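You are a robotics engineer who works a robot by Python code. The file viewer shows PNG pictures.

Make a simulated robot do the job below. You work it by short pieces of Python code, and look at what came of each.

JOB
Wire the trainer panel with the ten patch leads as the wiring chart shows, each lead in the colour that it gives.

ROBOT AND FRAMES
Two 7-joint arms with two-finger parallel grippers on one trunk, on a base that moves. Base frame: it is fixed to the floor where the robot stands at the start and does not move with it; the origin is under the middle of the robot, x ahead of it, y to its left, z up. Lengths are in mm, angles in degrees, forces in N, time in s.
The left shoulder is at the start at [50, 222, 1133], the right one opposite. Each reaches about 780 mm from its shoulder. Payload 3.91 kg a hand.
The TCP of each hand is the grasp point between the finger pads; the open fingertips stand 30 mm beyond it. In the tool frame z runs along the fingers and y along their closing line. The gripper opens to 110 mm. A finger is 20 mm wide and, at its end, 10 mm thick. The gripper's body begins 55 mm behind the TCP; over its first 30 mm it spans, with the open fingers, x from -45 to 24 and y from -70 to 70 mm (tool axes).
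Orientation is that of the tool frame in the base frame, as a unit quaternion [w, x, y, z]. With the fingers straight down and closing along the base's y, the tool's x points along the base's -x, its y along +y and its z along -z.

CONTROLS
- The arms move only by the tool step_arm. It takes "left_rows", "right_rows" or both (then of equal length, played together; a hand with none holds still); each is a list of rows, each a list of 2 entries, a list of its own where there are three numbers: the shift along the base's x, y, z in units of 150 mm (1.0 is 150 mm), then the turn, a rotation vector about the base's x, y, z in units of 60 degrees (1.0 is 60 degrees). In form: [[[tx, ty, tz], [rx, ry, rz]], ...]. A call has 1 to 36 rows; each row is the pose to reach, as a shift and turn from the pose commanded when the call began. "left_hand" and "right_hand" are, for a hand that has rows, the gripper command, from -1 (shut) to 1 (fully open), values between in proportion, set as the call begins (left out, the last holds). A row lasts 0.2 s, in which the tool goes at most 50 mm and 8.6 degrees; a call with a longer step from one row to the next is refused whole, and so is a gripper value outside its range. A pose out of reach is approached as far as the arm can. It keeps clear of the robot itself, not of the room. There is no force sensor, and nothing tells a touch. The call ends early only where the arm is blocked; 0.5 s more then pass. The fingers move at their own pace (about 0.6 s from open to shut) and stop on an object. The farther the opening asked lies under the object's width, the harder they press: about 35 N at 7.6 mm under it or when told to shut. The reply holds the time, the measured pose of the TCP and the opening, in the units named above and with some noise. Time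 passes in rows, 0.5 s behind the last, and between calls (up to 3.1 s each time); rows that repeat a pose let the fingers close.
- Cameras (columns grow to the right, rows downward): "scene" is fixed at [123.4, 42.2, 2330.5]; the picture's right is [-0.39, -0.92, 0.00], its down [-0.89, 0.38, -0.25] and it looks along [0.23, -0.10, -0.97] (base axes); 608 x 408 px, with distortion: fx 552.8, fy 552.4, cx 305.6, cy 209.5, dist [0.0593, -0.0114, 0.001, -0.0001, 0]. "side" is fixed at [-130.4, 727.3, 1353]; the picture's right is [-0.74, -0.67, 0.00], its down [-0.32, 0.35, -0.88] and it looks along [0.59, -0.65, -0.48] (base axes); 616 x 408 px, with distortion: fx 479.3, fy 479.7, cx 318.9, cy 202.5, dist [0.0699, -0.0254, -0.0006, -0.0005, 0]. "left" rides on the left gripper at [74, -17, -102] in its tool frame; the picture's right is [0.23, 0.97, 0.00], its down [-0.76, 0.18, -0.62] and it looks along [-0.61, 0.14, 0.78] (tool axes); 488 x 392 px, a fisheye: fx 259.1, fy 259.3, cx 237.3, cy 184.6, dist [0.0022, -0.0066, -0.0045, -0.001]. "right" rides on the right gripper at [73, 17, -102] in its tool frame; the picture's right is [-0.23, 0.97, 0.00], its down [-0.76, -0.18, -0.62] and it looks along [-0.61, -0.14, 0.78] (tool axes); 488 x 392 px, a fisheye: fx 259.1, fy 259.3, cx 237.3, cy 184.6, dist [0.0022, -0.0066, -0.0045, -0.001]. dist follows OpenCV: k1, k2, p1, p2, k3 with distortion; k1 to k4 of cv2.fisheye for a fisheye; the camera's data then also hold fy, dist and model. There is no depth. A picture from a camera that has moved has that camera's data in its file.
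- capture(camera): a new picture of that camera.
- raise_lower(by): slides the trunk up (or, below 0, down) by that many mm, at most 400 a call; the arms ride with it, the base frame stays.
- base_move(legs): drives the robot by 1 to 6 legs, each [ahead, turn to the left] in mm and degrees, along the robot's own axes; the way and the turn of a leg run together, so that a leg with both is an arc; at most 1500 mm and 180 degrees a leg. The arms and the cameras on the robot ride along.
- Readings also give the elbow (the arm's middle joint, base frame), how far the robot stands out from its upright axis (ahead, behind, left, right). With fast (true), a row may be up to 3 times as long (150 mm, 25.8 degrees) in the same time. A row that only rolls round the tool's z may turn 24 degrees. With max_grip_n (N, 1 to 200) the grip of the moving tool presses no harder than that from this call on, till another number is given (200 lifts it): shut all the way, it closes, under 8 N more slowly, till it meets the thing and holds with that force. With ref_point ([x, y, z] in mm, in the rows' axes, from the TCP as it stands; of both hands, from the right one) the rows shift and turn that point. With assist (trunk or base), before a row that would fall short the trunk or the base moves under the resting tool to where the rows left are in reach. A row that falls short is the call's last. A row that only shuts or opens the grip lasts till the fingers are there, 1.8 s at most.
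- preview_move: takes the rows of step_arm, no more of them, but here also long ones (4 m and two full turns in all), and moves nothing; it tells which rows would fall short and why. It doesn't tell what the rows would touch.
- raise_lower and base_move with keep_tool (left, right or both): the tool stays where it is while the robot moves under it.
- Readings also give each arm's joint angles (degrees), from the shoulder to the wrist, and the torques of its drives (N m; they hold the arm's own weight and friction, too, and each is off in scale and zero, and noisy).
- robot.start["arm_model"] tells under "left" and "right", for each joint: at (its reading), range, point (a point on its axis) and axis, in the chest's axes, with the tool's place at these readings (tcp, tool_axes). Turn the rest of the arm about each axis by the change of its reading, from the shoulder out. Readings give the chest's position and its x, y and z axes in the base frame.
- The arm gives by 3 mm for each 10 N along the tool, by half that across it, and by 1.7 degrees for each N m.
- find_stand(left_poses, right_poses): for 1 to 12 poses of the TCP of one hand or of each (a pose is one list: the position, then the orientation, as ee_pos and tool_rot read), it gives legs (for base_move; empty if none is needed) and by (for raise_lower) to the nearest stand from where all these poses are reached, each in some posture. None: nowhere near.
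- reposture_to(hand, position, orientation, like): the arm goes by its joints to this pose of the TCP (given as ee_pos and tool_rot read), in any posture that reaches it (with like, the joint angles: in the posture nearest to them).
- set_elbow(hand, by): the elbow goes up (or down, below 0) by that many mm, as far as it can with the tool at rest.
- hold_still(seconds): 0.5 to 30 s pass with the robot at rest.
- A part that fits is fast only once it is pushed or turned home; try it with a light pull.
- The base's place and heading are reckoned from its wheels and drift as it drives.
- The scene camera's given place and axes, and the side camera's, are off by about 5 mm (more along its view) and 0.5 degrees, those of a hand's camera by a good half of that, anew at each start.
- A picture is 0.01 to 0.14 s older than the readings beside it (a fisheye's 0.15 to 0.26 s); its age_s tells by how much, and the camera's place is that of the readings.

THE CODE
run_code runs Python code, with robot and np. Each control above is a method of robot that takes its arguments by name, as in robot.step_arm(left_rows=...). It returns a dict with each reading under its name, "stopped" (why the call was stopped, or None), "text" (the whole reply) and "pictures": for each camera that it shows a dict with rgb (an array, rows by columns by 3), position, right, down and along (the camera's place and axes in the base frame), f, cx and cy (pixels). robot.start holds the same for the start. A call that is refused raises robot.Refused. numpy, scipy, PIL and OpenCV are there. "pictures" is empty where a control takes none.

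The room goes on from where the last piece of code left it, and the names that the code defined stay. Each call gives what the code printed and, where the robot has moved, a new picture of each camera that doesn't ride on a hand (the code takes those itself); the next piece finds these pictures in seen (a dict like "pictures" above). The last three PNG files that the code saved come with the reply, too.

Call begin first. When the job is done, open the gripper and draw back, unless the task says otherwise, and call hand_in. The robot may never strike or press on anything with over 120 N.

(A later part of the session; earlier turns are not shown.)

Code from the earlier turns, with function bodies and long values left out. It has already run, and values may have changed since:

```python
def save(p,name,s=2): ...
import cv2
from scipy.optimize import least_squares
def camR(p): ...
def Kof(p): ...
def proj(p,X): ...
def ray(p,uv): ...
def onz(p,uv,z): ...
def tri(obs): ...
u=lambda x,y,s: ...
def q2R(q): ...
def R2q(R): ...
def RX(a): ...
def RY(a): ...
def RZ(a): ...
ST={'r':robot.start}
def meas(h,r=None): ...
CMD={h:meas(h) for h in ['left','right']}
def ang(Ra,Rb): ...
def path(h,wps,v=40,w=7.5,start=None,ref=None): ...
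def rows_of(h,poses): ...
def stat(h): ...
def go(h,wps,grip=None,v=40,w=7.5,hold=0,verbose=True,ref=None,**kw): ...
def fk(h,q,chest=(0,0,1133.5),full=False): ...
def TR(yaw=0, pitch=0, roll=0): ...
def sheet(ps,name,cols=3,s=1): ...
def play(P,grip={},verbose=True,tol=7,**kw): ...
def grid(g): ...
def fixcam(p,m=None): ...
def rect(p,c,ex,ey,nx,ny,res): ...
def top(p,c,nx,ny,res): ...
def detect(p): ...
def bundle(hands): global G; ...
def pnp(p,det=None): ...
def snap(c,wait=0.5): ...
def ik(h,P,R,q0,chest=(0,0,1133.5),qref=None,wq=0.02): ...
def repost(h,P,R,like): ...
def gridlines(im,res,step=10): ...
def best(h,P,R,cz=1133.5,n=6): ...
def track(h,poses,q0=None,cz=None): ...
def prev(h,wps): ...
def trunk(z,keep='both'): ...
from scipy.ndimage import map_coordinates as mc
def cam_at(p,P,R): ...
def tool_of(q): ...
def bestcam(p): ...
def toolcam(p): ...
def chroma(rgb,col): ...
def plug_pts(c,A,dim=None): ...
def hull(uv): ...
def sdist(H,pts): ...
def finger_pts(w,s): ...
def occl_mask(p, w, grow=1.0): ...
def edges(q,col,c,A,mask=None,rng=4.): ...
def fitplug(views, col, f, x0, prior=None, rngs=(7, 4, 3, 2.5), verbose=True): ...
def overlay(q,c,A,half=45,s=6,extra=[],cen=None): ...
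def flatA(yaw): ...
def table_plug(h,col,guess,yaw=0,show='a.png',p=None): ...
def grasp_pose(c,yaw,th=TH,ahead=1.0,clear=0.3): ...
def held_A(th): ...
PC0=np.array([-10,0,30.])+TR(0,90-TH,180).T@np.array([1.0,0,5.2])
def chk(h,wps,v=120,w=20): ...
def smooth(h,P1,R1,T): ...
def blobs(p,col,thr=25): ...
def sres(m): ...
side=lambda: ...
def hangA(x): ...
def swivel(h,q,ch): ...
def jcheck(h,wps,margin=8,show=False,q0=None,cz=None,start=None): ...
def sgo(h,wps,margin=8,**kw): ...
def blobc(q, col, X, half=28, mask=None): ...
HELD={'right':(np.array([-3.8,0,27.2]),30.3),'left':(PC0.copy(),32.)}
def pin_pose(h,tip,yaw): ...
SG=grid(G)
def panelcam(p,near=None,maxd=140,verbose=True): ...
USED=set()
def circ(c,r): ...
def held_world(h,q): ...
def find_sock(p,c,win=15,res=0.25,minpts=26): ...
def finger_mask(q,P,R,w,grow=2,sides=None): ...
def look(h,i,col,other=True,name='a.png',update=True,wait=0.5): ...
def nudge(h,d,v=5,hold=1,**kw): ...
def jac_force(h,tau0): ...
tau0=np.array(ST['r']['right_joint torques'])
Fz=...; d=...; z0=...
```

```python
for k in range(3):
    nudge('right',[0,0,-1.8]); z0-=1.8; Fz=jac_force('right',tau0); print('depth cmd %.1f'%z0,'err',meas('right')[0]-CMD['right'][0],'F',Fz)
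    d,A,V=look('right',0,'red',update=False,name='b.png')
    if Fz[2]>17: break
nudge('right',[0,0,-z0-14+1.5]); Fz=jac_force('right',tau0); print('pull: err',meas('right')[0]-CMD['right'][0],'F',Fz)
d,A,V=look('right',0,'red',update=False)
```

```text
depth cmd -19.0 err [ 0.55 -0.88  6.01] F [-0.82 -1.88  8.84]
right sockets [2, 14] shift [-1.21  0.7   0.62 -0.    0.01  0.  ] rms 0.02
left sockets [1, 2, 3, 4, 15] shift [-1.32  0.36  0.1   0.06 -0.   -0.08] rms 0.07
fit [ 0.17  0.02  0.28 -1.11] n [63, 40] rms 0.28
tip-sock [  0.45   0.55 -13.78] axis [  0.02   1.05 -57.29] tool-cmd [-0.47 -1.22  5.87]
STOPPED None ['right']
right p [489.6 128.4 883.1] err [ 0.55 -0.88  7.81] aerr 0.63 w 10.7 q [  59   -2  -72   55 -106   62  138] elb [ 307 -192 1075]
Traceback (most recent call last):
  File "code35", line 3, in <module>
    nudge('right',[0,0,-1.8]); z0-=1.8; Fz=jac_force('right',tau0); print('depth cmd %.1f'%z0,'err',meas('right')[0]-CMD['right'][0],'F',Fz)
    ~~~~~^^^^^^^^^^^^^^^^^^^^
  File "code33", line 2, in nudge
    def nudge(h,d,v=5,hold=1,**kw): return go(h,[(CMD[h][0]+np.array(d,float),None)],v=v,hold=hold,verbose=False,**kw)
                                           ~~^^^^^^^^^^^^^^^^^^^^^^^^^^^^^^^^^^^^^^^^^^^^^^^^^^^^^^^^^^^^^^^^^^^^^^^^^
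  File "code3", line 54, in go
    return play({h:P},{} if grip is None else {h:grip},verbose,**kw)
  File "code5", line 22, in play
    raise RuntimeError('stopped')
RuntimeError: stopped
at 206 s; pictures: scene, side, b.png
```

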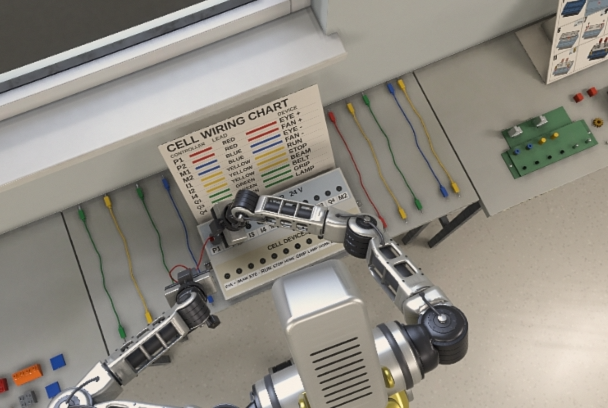

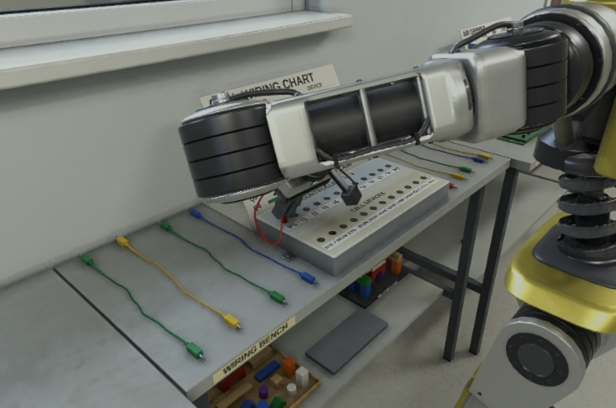

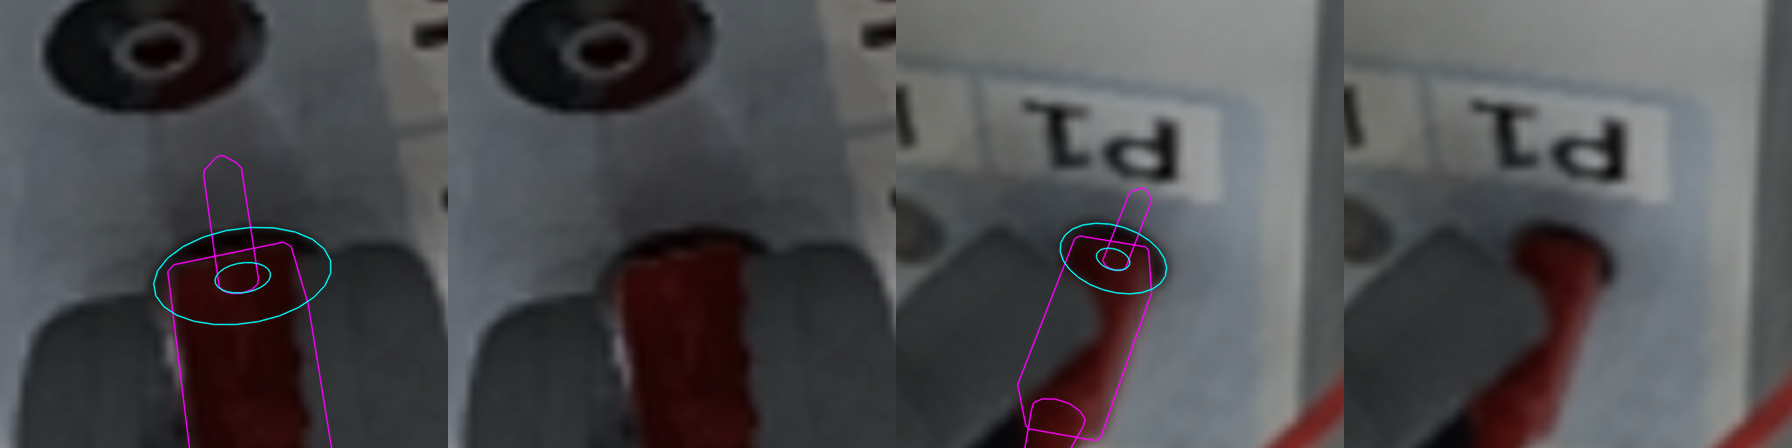

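```python
print(jac_force('right',tau0))
CMD['right']=(np.array([489.05,129.28,875.29]),TR(90,30.3,0))
for dz in (7.3,2.0):
    nudge('right',[0,0,dz],tol=15); print('err',meas('right')[0]-CMD['right'][0],'F',jac_force('right',tau0))
d,A,V=look('right',0,'red',update=False,name='b.png')
nudge('right',[0,0,-5],tol=15); nudge('right',[0,0,3],tol=15)
go('right',[(CMD['right'][0],None)],grip=22,hold=2)
P,R=CMD['right']; go('right',[(P+[0,-30,35],R,12),(P+[0,-110,110],R,30)])
USED.add(0)
a=snap('left'); b=snap('right'); sheet([a,b],'a.png',2,2)
```

```text
[-2.76 -4.21 12.97]
err [ 0.35 -0.78  0.61] F [ 3.64  3.1  -0.93]
err [ 0.45 -0.68 -1.39] F [ 2.96  3.17 -3.84]
right sockets [2, 14] shift [-0.98  0.13 -0.02  0.    0.01 -0.01] rms 0.01
left sockets [1, 2, 3, 4, 15] shift [-0.87  0.48  0.46  0.05 -0.02 -0.08] rms 0.07
fit [ 0.19  0.05  0.17 -0.43] n [65, 39] rms 0.28
tip-sock [  0.35   0.13 -13.73] axis [  0.03   0.07 -57.3 ] tool-cmd [-0.62 -0.96 -1.55]
right p [488.2 127.8 884. ] err [-0.85 -1.48  1.41] aerr 0.14 w 21.8 q [  59   -2  -73   56 -106   63  139] elb [ 306 -193 1077]
right p [487.3  18.8 995. ] err [-1.75 -0.48  2.41] aerr 0.14 w 21.8 q [ 65  19 -66  83 -99  76 146] elb [ 312 -304 1112]
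at 213 s; pictures: scene, side, b.png, a.png
```

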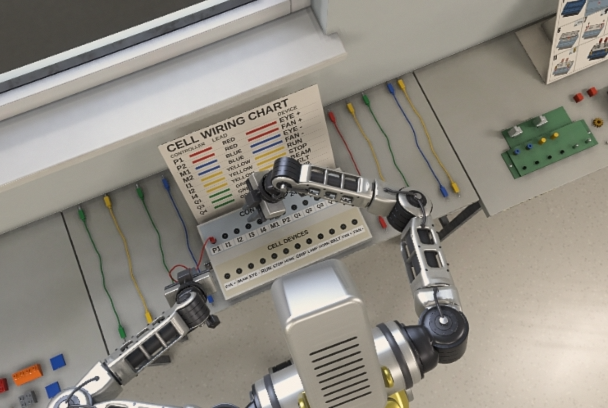

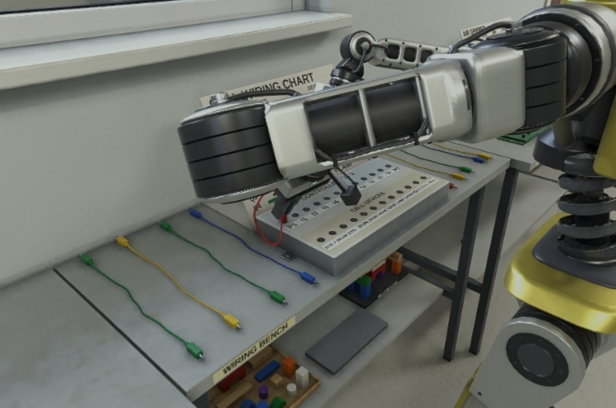

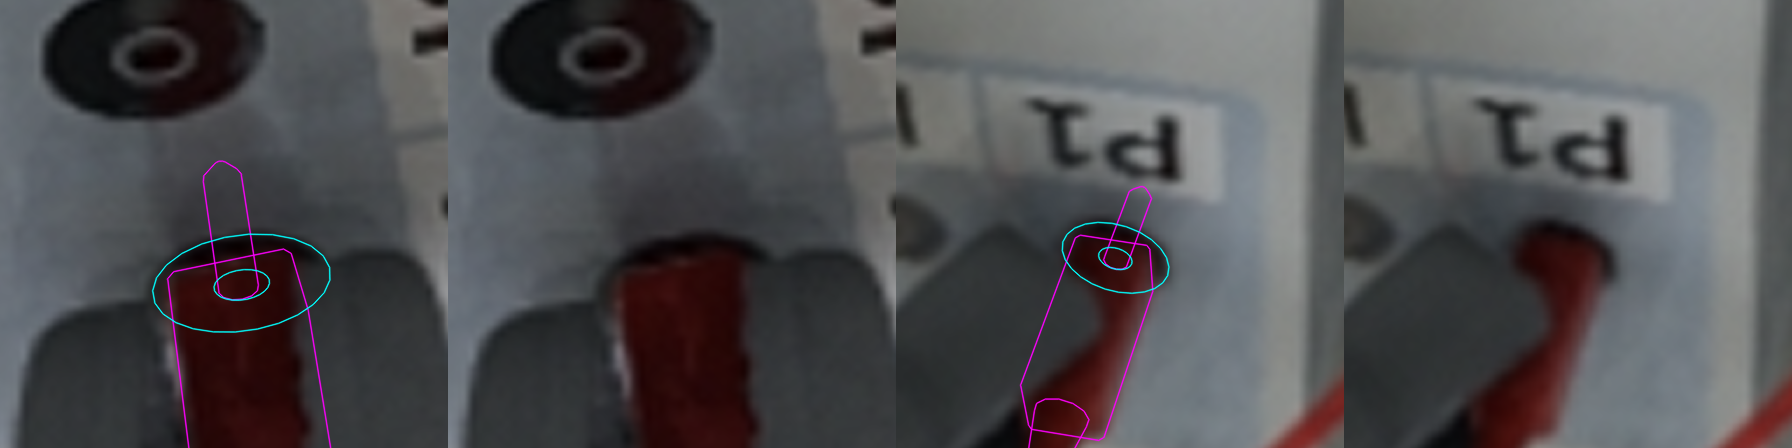

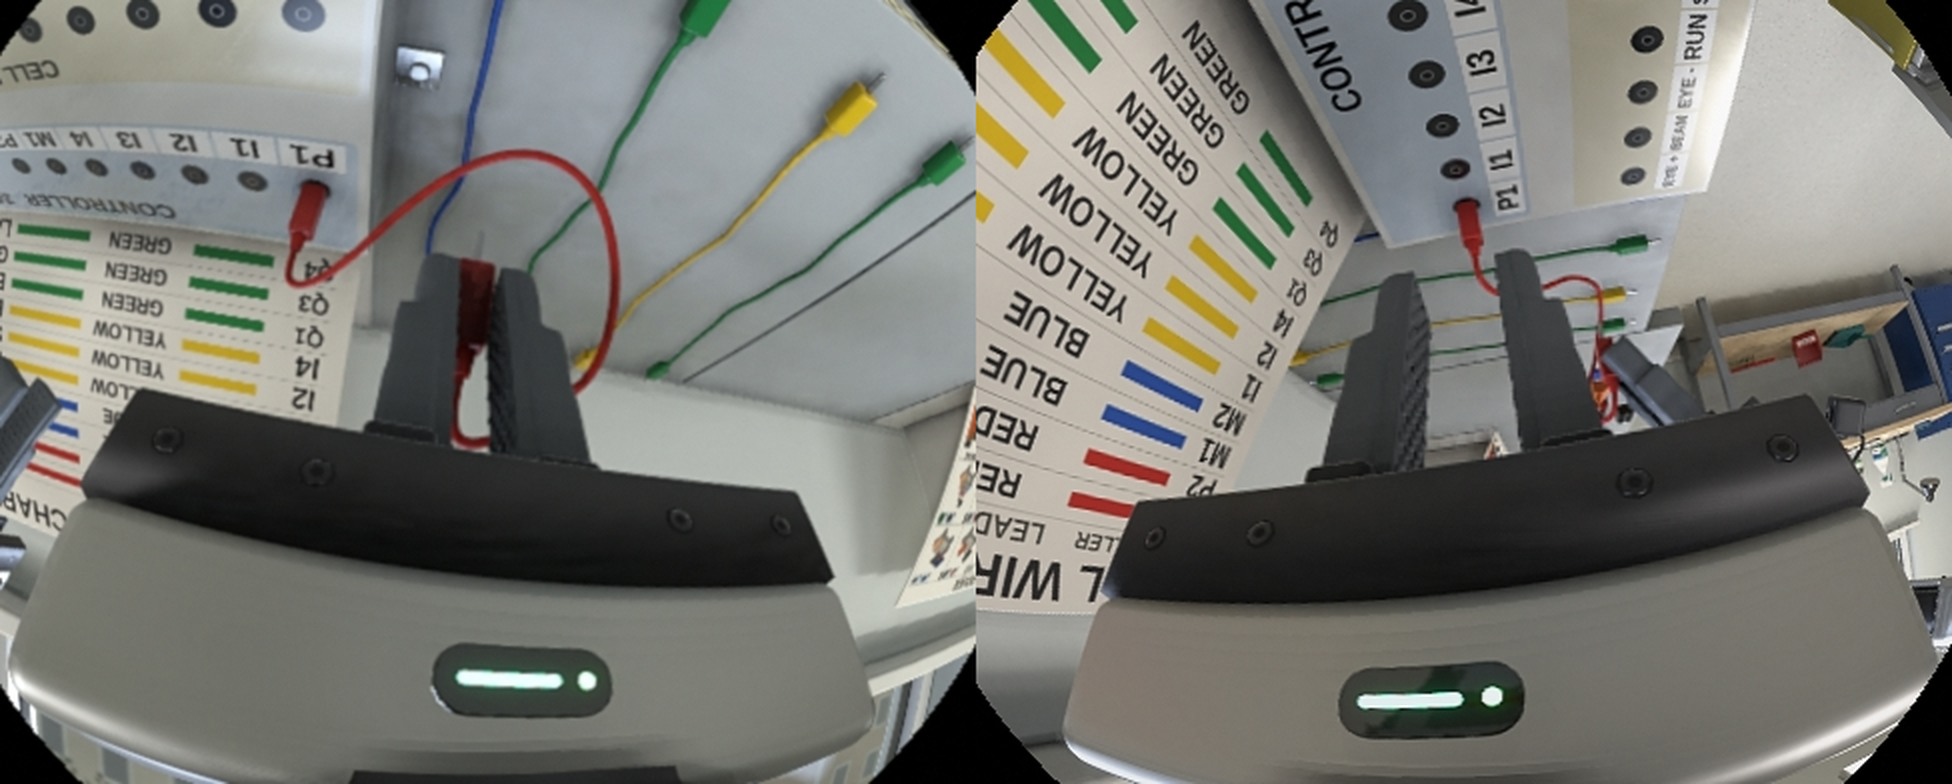

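```python
P,R=pin_pose('left',SG[12]+[0,0,6],0)
sgo('right',[([430,20,940],TR(100,25,0))],grip=110)
sgo('left',[(P+[0,10,40],R),(P,R,12)],v=20)
d,A,V=look('left',12,'red'); sheet([v[0] for v in V],'b.png',2,2)
```

```text
right p [429.4  20.9 940.7] err [-0.6  0.9  0.7] aerr 0.20 w 110.0 q [  60   21  -72   91 -103   76  143] elb [ 300 -310 1090]
   left [365. 157. 940.] [  72.   51. -103.  136. -150.   81.  -86.] e 0.0 BAD
   left [365. 147. 900.] [  67.   47. -106.  131. -156.   79.  -83.] e 0.0 BAD
Traceback (most recent call last):
  File "code37", line 4, in <module>
    sgo('left',[(P+[0,10,40],R),(P,R,12)],v=20)
    ~~~^^^^^^^^^^^^^^^^^^^^^^^^^^^^^^^^^^^^^^^^
  File "code26", line 19, in sgo
    if not jcheck(h,wps,margin)[0] or not chk(h,wps): raise RuntimeError('preview')
                                                      ^^^^^^^^^^^^^^^^^^^^^^^^^^^^^
RuntimeError: preview
at 214 s; pictures: scene, side
```

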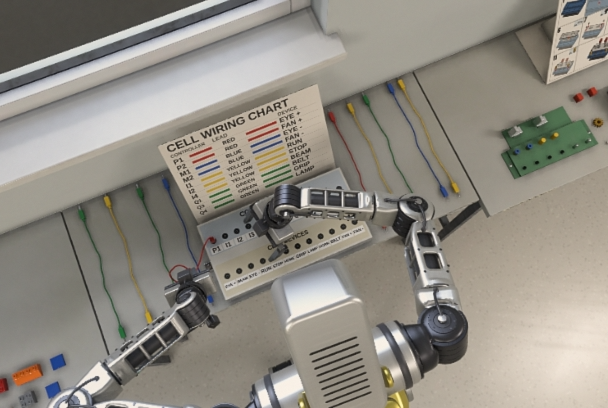

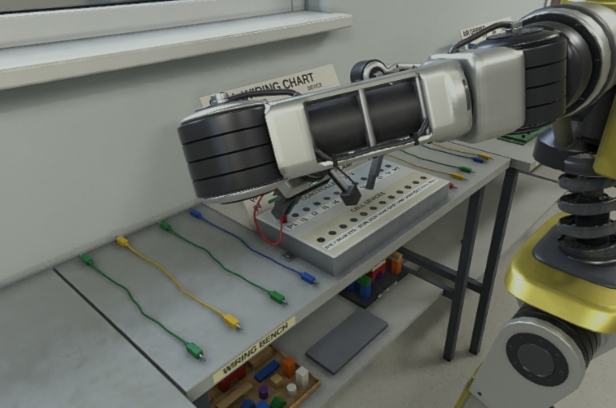

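```python
def elbow(h,z):
    by=z-ST['r'][h+'_elbow'][2]
    if abs(by)>8:
        r=robot.set_elbow(hand=h,by=float(by)); ST['r']=r; stat(h)
elbow('left',1250)
jcheck('left',[(P+[0,10,30],R),(P,R,12)],show=True)
sgo('left',[(P+[0,10,30],R),(P,R,12)],v=20,margin=5)
d,A,V=look('left',12,'red'); sheet([v[0] for v in V],'b.png',2,2)
```

```text
left p [401.2 223.9 950.4] err [ 1.2 -1.1  0.4] aerr 0.12 w 10.7 q [ 103   58 -132  132 -143   60  -86] elb [ 221  462 1248]
   left [383. 191. 940.] [  97.   51. -129.  134. -147.   66.  -77.] e 0.0 
   left [365. 157. 930.] [  93.   43. -127.  135. -149.   72.  -70.] e 0.0 
   left [365. 154. 920.] [  91.   42. -127.  134. -150.   72.  -69.] e 0.0 
   left [365. 151. 910.] [  89.   40. -128.  132. -152.   72.  -68.] e 0.0 
   left [365. 147. 900.] [  87.   39. -128.  131. -153.   72.  -67.] e 0.0 
left p [363.3 146.  899.5] err [-1.85 -1.37 -0.2 ] aerr 0.17 w 10.7 q [  84   40 -124  131 -154   74  -70] elb [ 286  406 1188]
left sockets [2, 12, 13, 14, 15, 16] shift [-1.35 -0.66 -0.27  0.14 -0.05 -0.02] rms 0.08
right sockets [1, 2, 3, 12, 13, 14, 15, 16] shift [-0.54  0.45  0.57  0.02  0.08  0.1 ] rms 0.05
fit [ 0.    0.83  0.79 -3.11] n [60, 33] rms 0.30
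tip-sock [-1.28 -1.73  5.68] axis [  3.21   0.26 -57.21] tool-cmd [-3.29 -2.73  0.27]
held (array([-5.06,  0.83, 28.89]), np.float64(28.888809256651736))
at 218 s; pictures: scene, side, a.png, b.png
```

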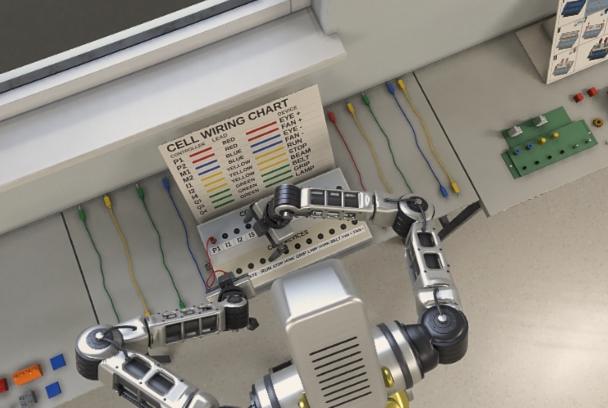

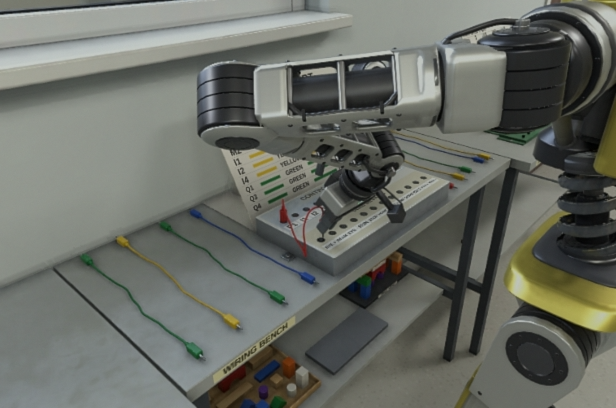

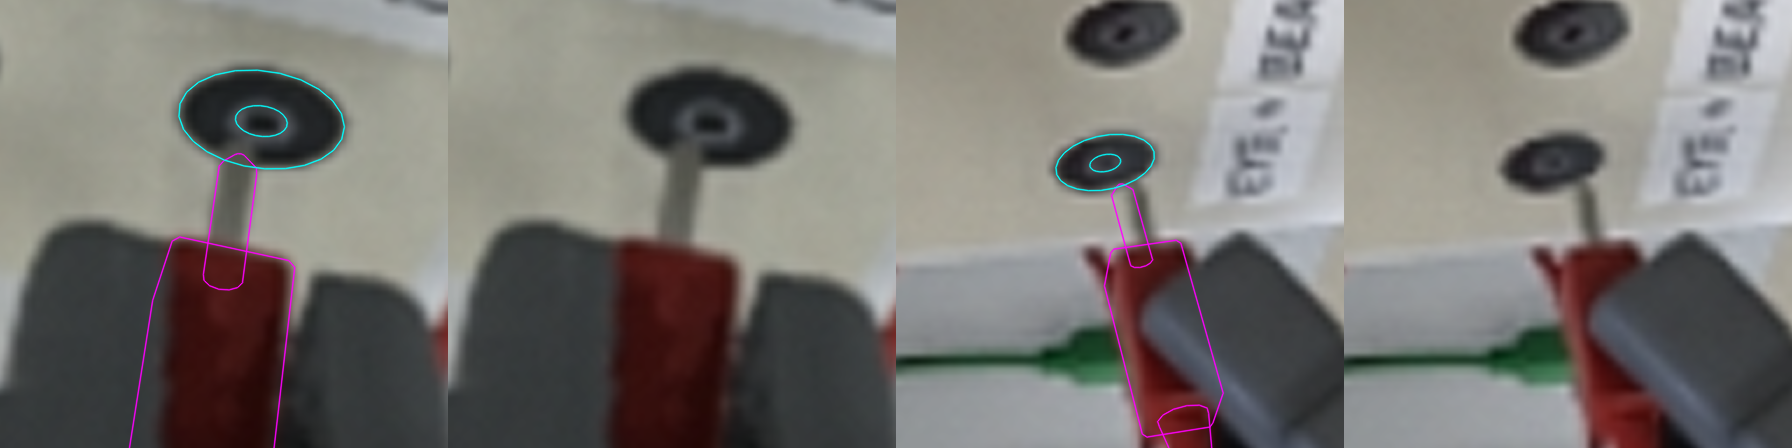

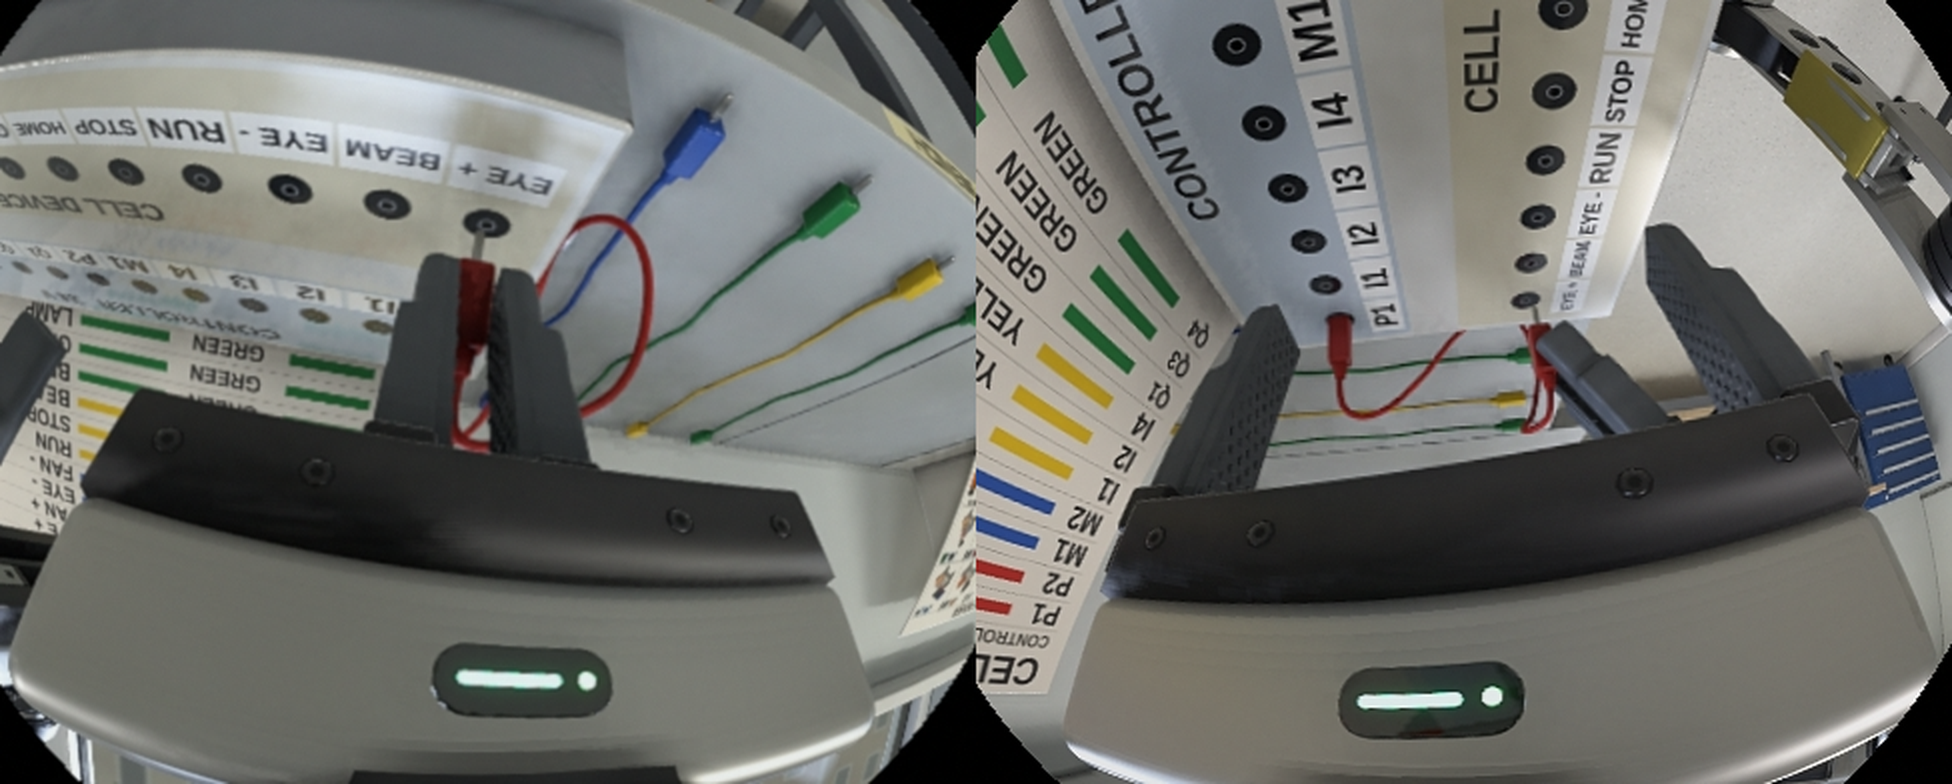

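```python
def pin_obs(q,c,A,sock=None,rng=5.):
    g=q['rgb'].astype(float).mean(2); B=hull(proj(q,plug_pts(c,A)[0])); ax=A[:,2]
    e=proj(q,[c+ax*14,c+ax*27]); t=e[1]-e[0]; t/=np.linalg.norm(t); n=np.array([-t[1],t[0]])
    wpx=q['f']*3.2/np.linalg.norm(c+ax*20-q['position'])
    s=np.arange(-rng-wpx-2,rng+wpx+2.01,0.125); prof=[];ms=[]
    D=None if sock is None else hull(proj(q,circ(sock,8.5)))
    for st in np.arange(14,26,0.5):
        m=proj(q,c+ax*st)[0]
        if sdist(B,m[None])[0]<1.5: continue
        if sock is not None and ((c+ax*st)[2]<sock[2]+1 or sdist(D,m[None])[0]<0.7): continue
        xy=m+s[:,None]*n; prof.append(mc(g,[xy[:,1],xy[:,0]],order=1)); ms.append(m)
    if len(prof)<3: return None
    v=np.mean(prof,0); k=int(wpx/2/0.125); best=[]
    for i in range(len(s)):
        if abs(s[i])>rng: best.append(0); continue
        inn=v[i-k+2:i+k-1].mean(); l=v[i-k-12:i-k-2].mean(); r=v[i+k+3:i+k+13].mean()
        a_,b_=l-inn,r-inn; best.append(np.sqrt(a_*b_) if a_*b_>0 else 0)
    best=np.array(best); i=np.argmax(best)
    if best[i]<5: return None
    j=np.arange(max(0,i-10),min(len(s),i+11)); w=np.clip(best[j]-0.6*best[i],0,None); so=(s[j]*w).sum()/w.sum()
    return np.mean(ms,0)+so*n,best[i],so
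def look(h,i,col,other=True,name='a.png',update=True,wait=0.5,pw=1.0):
    o='left' if h=='right' else 'right'
    p=snap(h,wait); q,n=panelcam(p,SG[i],verbose=False); c,A=held_world(h,q); Pt,Rt=tool_of(q); ns=[n]
    V=[(q,finger_mask(q,Pt,Rt,11,2))]
    if other:
        po=snap(o,0); qo,n=panelcam(po,SG[i],160,verbose=False); ns.append(n); V.append((qo,np.maximum(finger_mask(qo,Pt,Rt,11,2),occl_mask(po,ST['r'][o+'_gripper_width']))))
    f=lambda x:(c+Rt@x[:3],Rt@RY(HELD[h][1]+x[3])); x=np.zeros(4); prior=np.array([.3,.5,.3,pw] if other else [1,1,1,3])
    for rng in (5,4,3,2.5):
        E=[edges(qq,col,*f(x),m,rng) for qq,m in V]; PO=[pin_obs(qq,*f(x),SG[i],max(rng,4)) for qq,m in V]
        def r(x):
            o_=[x*prior]; cc,AA=f(x); Pp=plug_pts(cc,AA)
            for (qq,m),e,po_ in zip(V,E,PO):
                ee=e[e[:,2]==0,:2]
                if len(ee): o_.append(sdist(hull(proj(qq,Pp[0])),ee)*.7)
                if po_ is not None:
                    l=proj(qq,[cc+AA[:,2]*14,cc+AA[:,2]*27]); t=(l[1]-l[0])/np.linalg.norm(l[1]-l[0]); dd=po_[0]-l[0]
                    o_.append(np.full(25,(dd[0]*t[1]-dd[1]*t[0])))
            return np.concatenate(o_)
        s=least_squares(r,x,loss='soft_l1',f_scale=0.3); x=s.x
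    c,A=f(x); tip=c+A[:,2]*27.5
    print('tip-sock',tip-SG[i],'tilt',(A[:2,2]*57.3),'x',x,'socks',ns,'edges',[len(e) for e in E],'pin',[None if t is None else (round(t[1]),round(float(t[2]),1)) for t in PO],'rms %.2f'%np.sqrt(np.mean(s.fun**2)))
    if update and other: HELD[h]=(HELD[h][0]+x[:3],HELD[h][1]+x[3])
    ex=[circ(SG[i],8),circ(SG[i],2.5)]; ims=[]
    for qq,_ in V: ims+=[overlay(qq,c,A,32,7,ex,cen=tip+[0,0,8]),overlay(qq,c,None,32,7,cen=tip+[0,0,8])]
    LOOKS.append(ims); sheet(sum(LOOKS[-3:],[]),name,4); return tip-SG[i],A,V
LOOKS=[]
HELD['left']=(PC0+[0,0.8,0],32.)
d,A,V=look('left',12,'red')
nudge('left',[-d[0],-d[1],3.5-d[2]])
d,A,V=look('left',12,'red'); print(HELD)
```

```text
tip-sock [-3.17 -1.92  6.29] tilt [-0.29  0.25] x [ 0.16 -0.28  0.12  0.4 ] socks [6, 8] edges [62, 32] pin [(55, -0.2), (57, 0.1)] rms 0.26
tip-sock [0.31 0.65 4.29] tilt [-0.59  0.33] x [-0.22  0.01  0.22  0.33] socks [7, 8] edges [55, 32] pin [(57, -0.1), (58, 0.1)] rms 0.23
{'right': (array([-4.92, -0.23, 30.71]), np.float64(30.855638435706506)), 'left': (array([-5.13,  0.52, 28.44]), np.float64(32.7302783728233))}
at 220 s; pictures: scene, side, a.png
```

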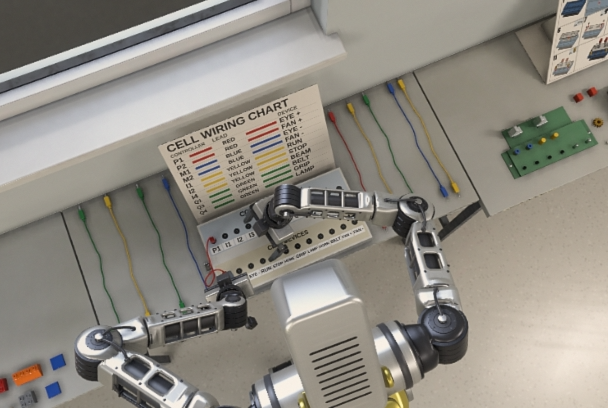

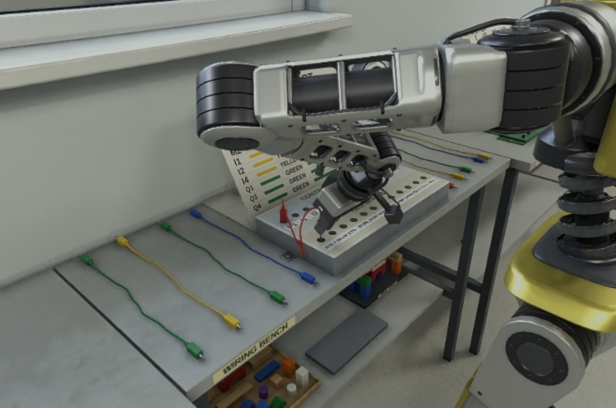

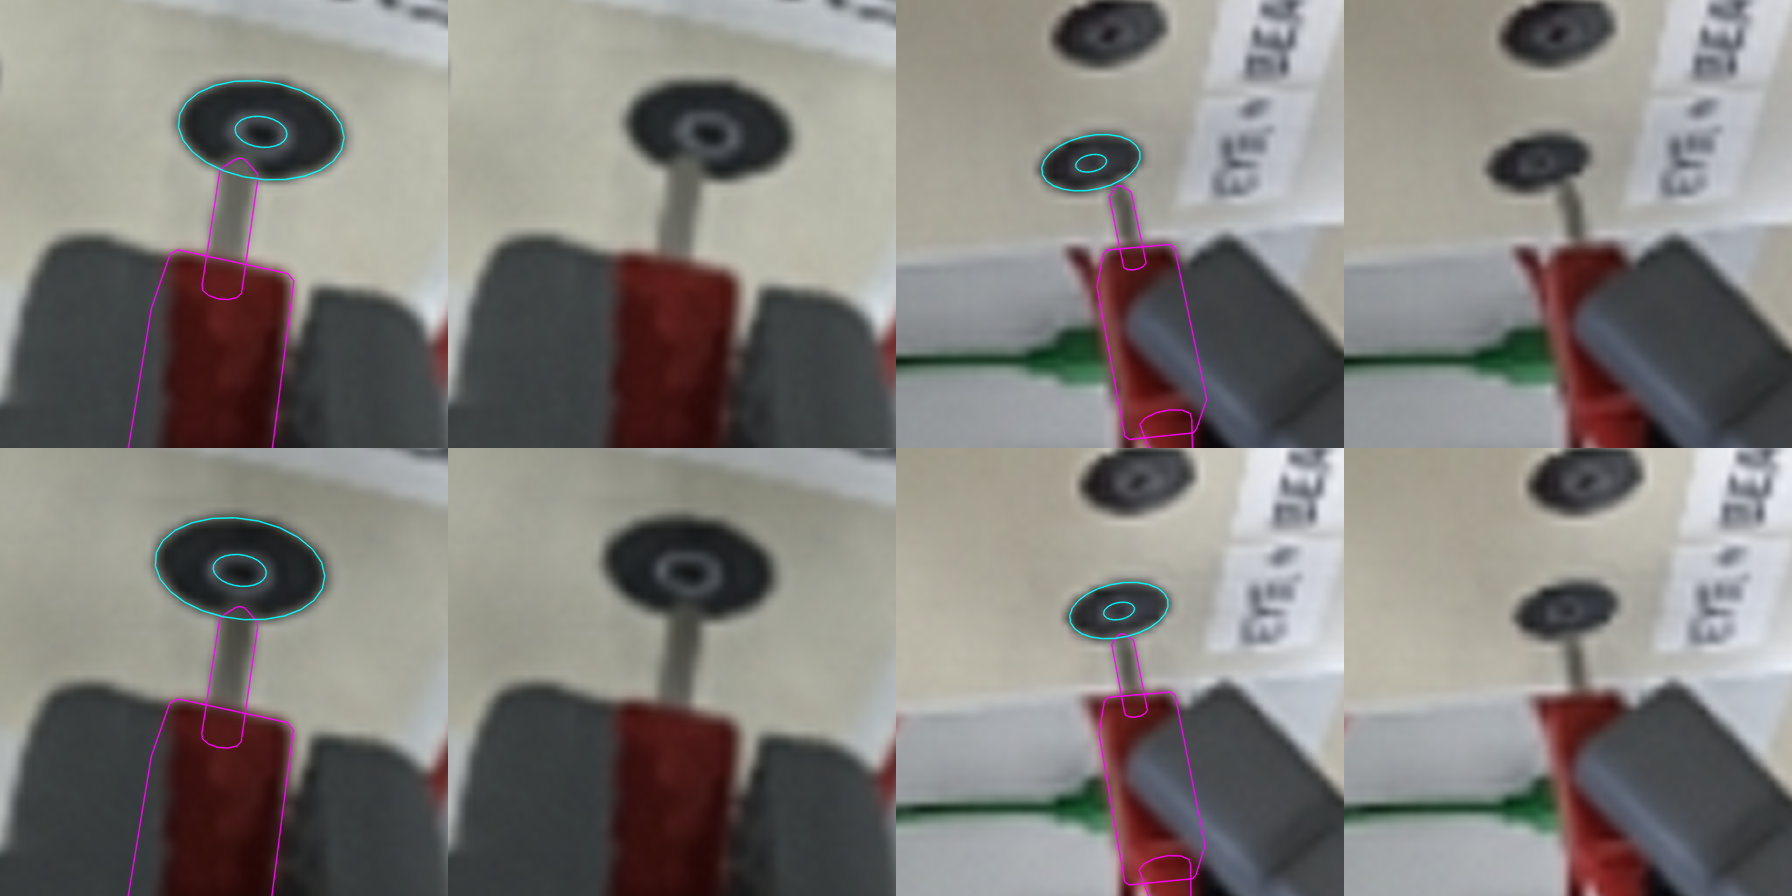

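```python
def align(h,i,col,n=5,tol=0.45):
    for k in range(n):
        d,A,V=look(h,i,col)
        if np.hypot(*d[:2])<tol and d[2]<5.5: return d
        g=0.85 if np.hypot(*d[:2])<1.5 else 1
        nudge(h,[-d[0]*g,-d[1]*g,3.5-d[2] if abs(3.5-d[2])>1 else 0])
    d,A,V=look(h,i,col); return d
def push(h,i,col,d):
    tau0=np.array(ST['r'][h+'_joint torques']); z=d[2]; e0=(meas(h)[0]-CMD[h][0])[2]
    def step(dz):
        nonlocal z
        nudge(h,[0,0,dz],v=2.5,tol=16); z+=dz; F=jac_force(h,tau0); lag=(meas(h)[0]-CMD[h][0])[2]-e0
        print('  cmd %.1f lag %.1f'%(z,lag),'F',F); return F,lag
    step(-5.5-z)
    d,A,V=look(h,i,col,update=False)
    if d[2]>-2.2 or np.hypot(*d[:2])>1.5:
        print('NOT ENTERED'); nudge(h,[0,0,3.5-z],tol=16); return False
    for dz in (-5,-4,-3,-2,-2):
        F,lag=step(dz)
        if F[2]>20 or lag>9: break
    d,A,V=look(h,i,col,update=False)
    if d[2]>-13.0:
        F,lag=step(-2); d,A,V=look(h,i,col,update=False)
    step(-14.0-z)
    F,lag=step(1.5); d2,A,V=look(h,i,col,update=False)
    step(-5.5); step(3.5)
    ok=d2[2]<-13.0 and d[2]<-13.0; print('SEATED' if ok else 'NOT SEATED',d[2],d2[2]); return ok
d=align('left',12,'red')
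ok=push('left',12,'red',d)
```

```text
tip-sock [0.07 0.43 4.19] tilt [-0.85  0.3 ] x [-0.01  0.01  0.01  0.24] socks [7, 8] edges [62, 32] pin [(63, -0.1), (57, 0.1)] rms 0.24
  cmd -5.5 lag 1.6 F [-1.61  1.91  4.08]
tip-sock [ 2.27  0.91 -5.71] tilt [-0.76  0.46] x [-1.19  0.65  2.46 -0.08] socks [7, 8] edges [63, 26] pin [None, None] rms 0.31
NOT ENTERED
at 222 s; pictures: scene, side, a.png
```

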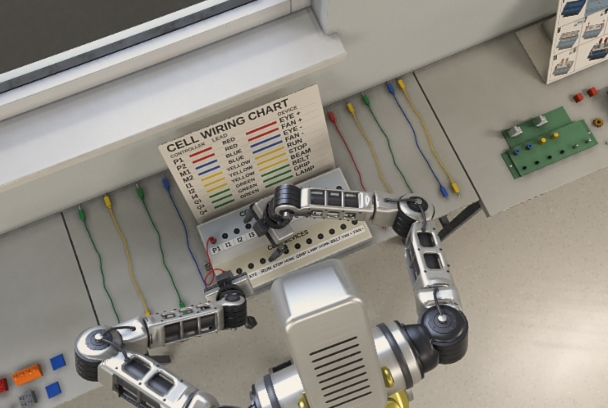

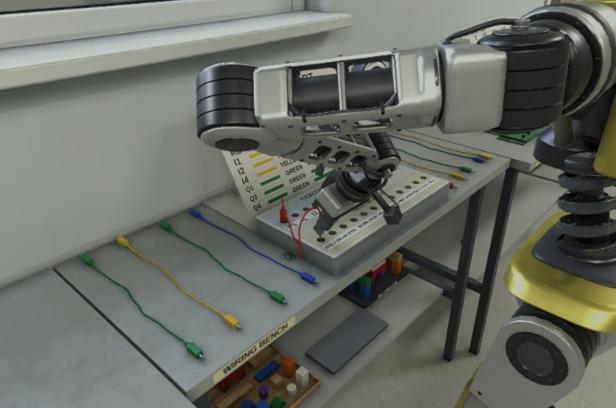

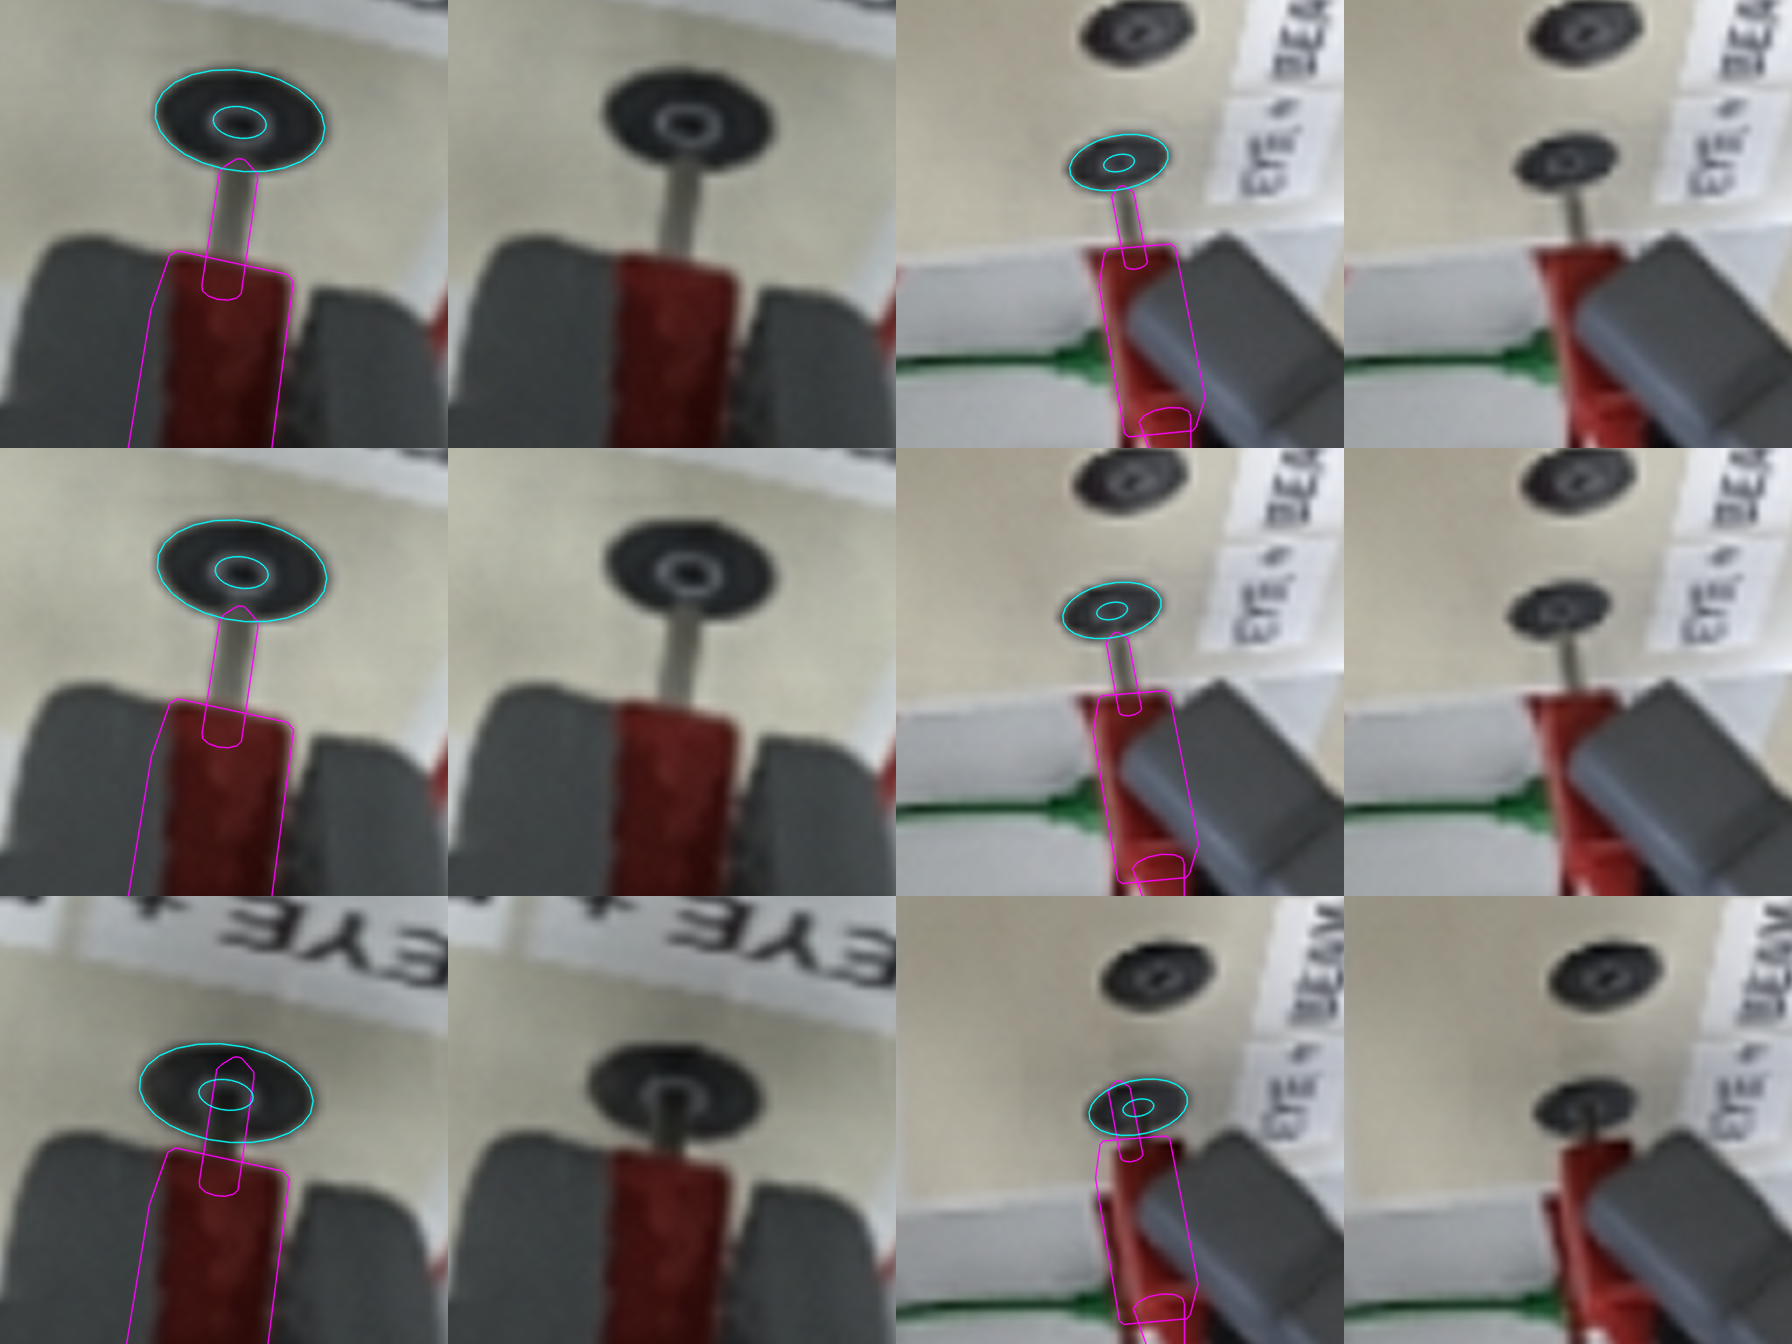

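```python
def set_held(h,c,th): HELD[h]=(np.array(c,float),float(th)); TH0[h]=float(th)
TH0={'left':32.,'right':31.}
_look=look
def look(h,i,col,other=True,**kw):
    if other: 
        # keep the pitch prior centred on the grasp's own value, tip unchanged
        c,th=HELD[h]; t=c+RY(th)[:,2]*20; HELD[h]=(t-RY(TH0[h])[:,2]*20,TH0[h])
    out=_look(h,i,col,other=other,**kw)
    if not other:
        LOOKS[-1]=LOOKS[-1]+[np.zeros_like(LOOKS[-1][0])]*2; sheet(sum(LOOKS[-3:],[]),'a.png',4)
    return out
def push(h,i,col,d):
    tau0=np.array(ST['r'][h+'_joint torques']); z=d[2]; e0=(meas(h)[0]-CMD[h][0])[2]
    def step(dz):
        nonlocal z
        nudge(h,[0,0,dz],v=2.5,tol=16); z+=dz; F=jac_force(h,tau0); lag=(meas(h)[0]-CMD[h][0])[2]-e0
        print('  cmd %.1f lag %.1f'%(z,lag),'F',F); return F,lag
    step(-6-z)
    d,A,V=look(h,i,col,other=False)
    if d[2]>-2.4 or np.hypot(*d[:2])>1.8:
        print('NOT ENTERED'); nudge(h,[0,0,3.5-z],tol=16); return False
    for dz in (-5,-4,-3,-2,-1.5):
        F,lag=step(dz)
        if F[2]>20 or lag>9: break
    d,A,V=look(h,i,col,other=False)
    if d[2]>-13.0:
        F,lag=step(-2); d,A,V=look(h,i,col,other=False)
    step(-14.0-z)
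    F,lag=step(1.5); d2,A,V=look(h,i,col,other=False)
    step(-5.5); step(3.5)
    ok=d2[2]<-12.8 and d[2]<-12.8; print('SEATED' if ok else 'NOT SEATED',d[2],d2[2]); return ok
d=align('left',12,'red')
ok=push('left',12,'red',d)
```

```text
tip-sock [1.49 1.11 2.75] tilt [-3.31  0.32] x [-0.89  0.01  1.03  3.46] socks [7, 8] edges [56, 31] pin [(64, -0.2), (63, 0.1)] rms 0.44
tip-sock [-0.64 -0.46  2.31] tilt [-5.26  0.33] x [-1.52  0.1   1.49  5.4 ] socks [7, 8] edges [59, 30] pin [(57, -0.3), (53, 0.1)] rms 0.62
tip-sock [0.88 0.19 3.91] tilt [-3.97  0.34] x [-1.3  -0.03  0.63  4.09] socks [7, 8] edges [57, 29] pin [(59, -0.2), (54, 0.1)] rms 0.49
tip-sock [-0.72 -0.39  3.51] tilt [-5.63  0.28] x [-1.33  0.02  1.17  5.75] socks [6, 8] edges [60, 30] pin [(53, -0.3), (56, 0.1)] rms 0.65
tip-sock [-0.48  0.02  3.17] tilt [-5.84  0.3 ] x [-1.73 -0.02  1.11  5.96] socks [6, 8] edges [59, 30] pin [(57, -0.3), (53, 0.1)] rms 0.66
tip-sock [-0.44 -0.09  3.2 ] tilt [-5.74  0.3 ] x [-1.66 -0.01  1.21  5.86] socks [6, 8] edges [60, 30] pin [(54, -0.3), (55, 0.1)] rms 0.65
  cmd -6.0 lag 1.1 F [-1.05  0.3   3.54]
tip-sock [-0.66  0.8  -4.34] tilt [-5.66  0.34] x [ 0.12  0.48  0.04 -0.02] socks [7] edges [67] pin [None] rms 0.33
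  cmd -11.0 lag 2.1 F [-1.54  1.63  7.  ]
  cmd -15.0 lag 2.1 F [-3.53  2.58  8.85]
  cmd -18.0 lag 3.9 F [-1.86  2.52  8.8 ]
  cmd -20.0 lag 5.8 F [-1.5   2.66 11.45]
  cmd -21.5 lag 7.2 F [-3.05  3.07 14.65]
tip-sock [ -1.04   0.86 -14.19] tilt [-5.11  0.45] x [ 0.23  0.5   0.02 -0.01] socks [6] edges [67] pin [None] rms 0.25
  cmd -14.0 lag -0.1 F [-1.02  2.71  1.33]
  cmd -12.5 lag -1.4 F [-0.01  1.81 -3.58]
tip-sock [ -1.34   0.92 -13.99] tilt [-5.91  0.48] x [ 0.24  0.48  0.02 -0.02] socks [6] edges [67] pin [None] rms 0.28
  cmd -18.0 lag 3.9 F [-0.53  2.7   4.23]
  cmd -14.5 lag 0.5 F [-1.11  1.48 -0.24]
SEATED -14.191401529653604 -13.985736941560845
at 237 s; pictures: scene, side, a.png
```

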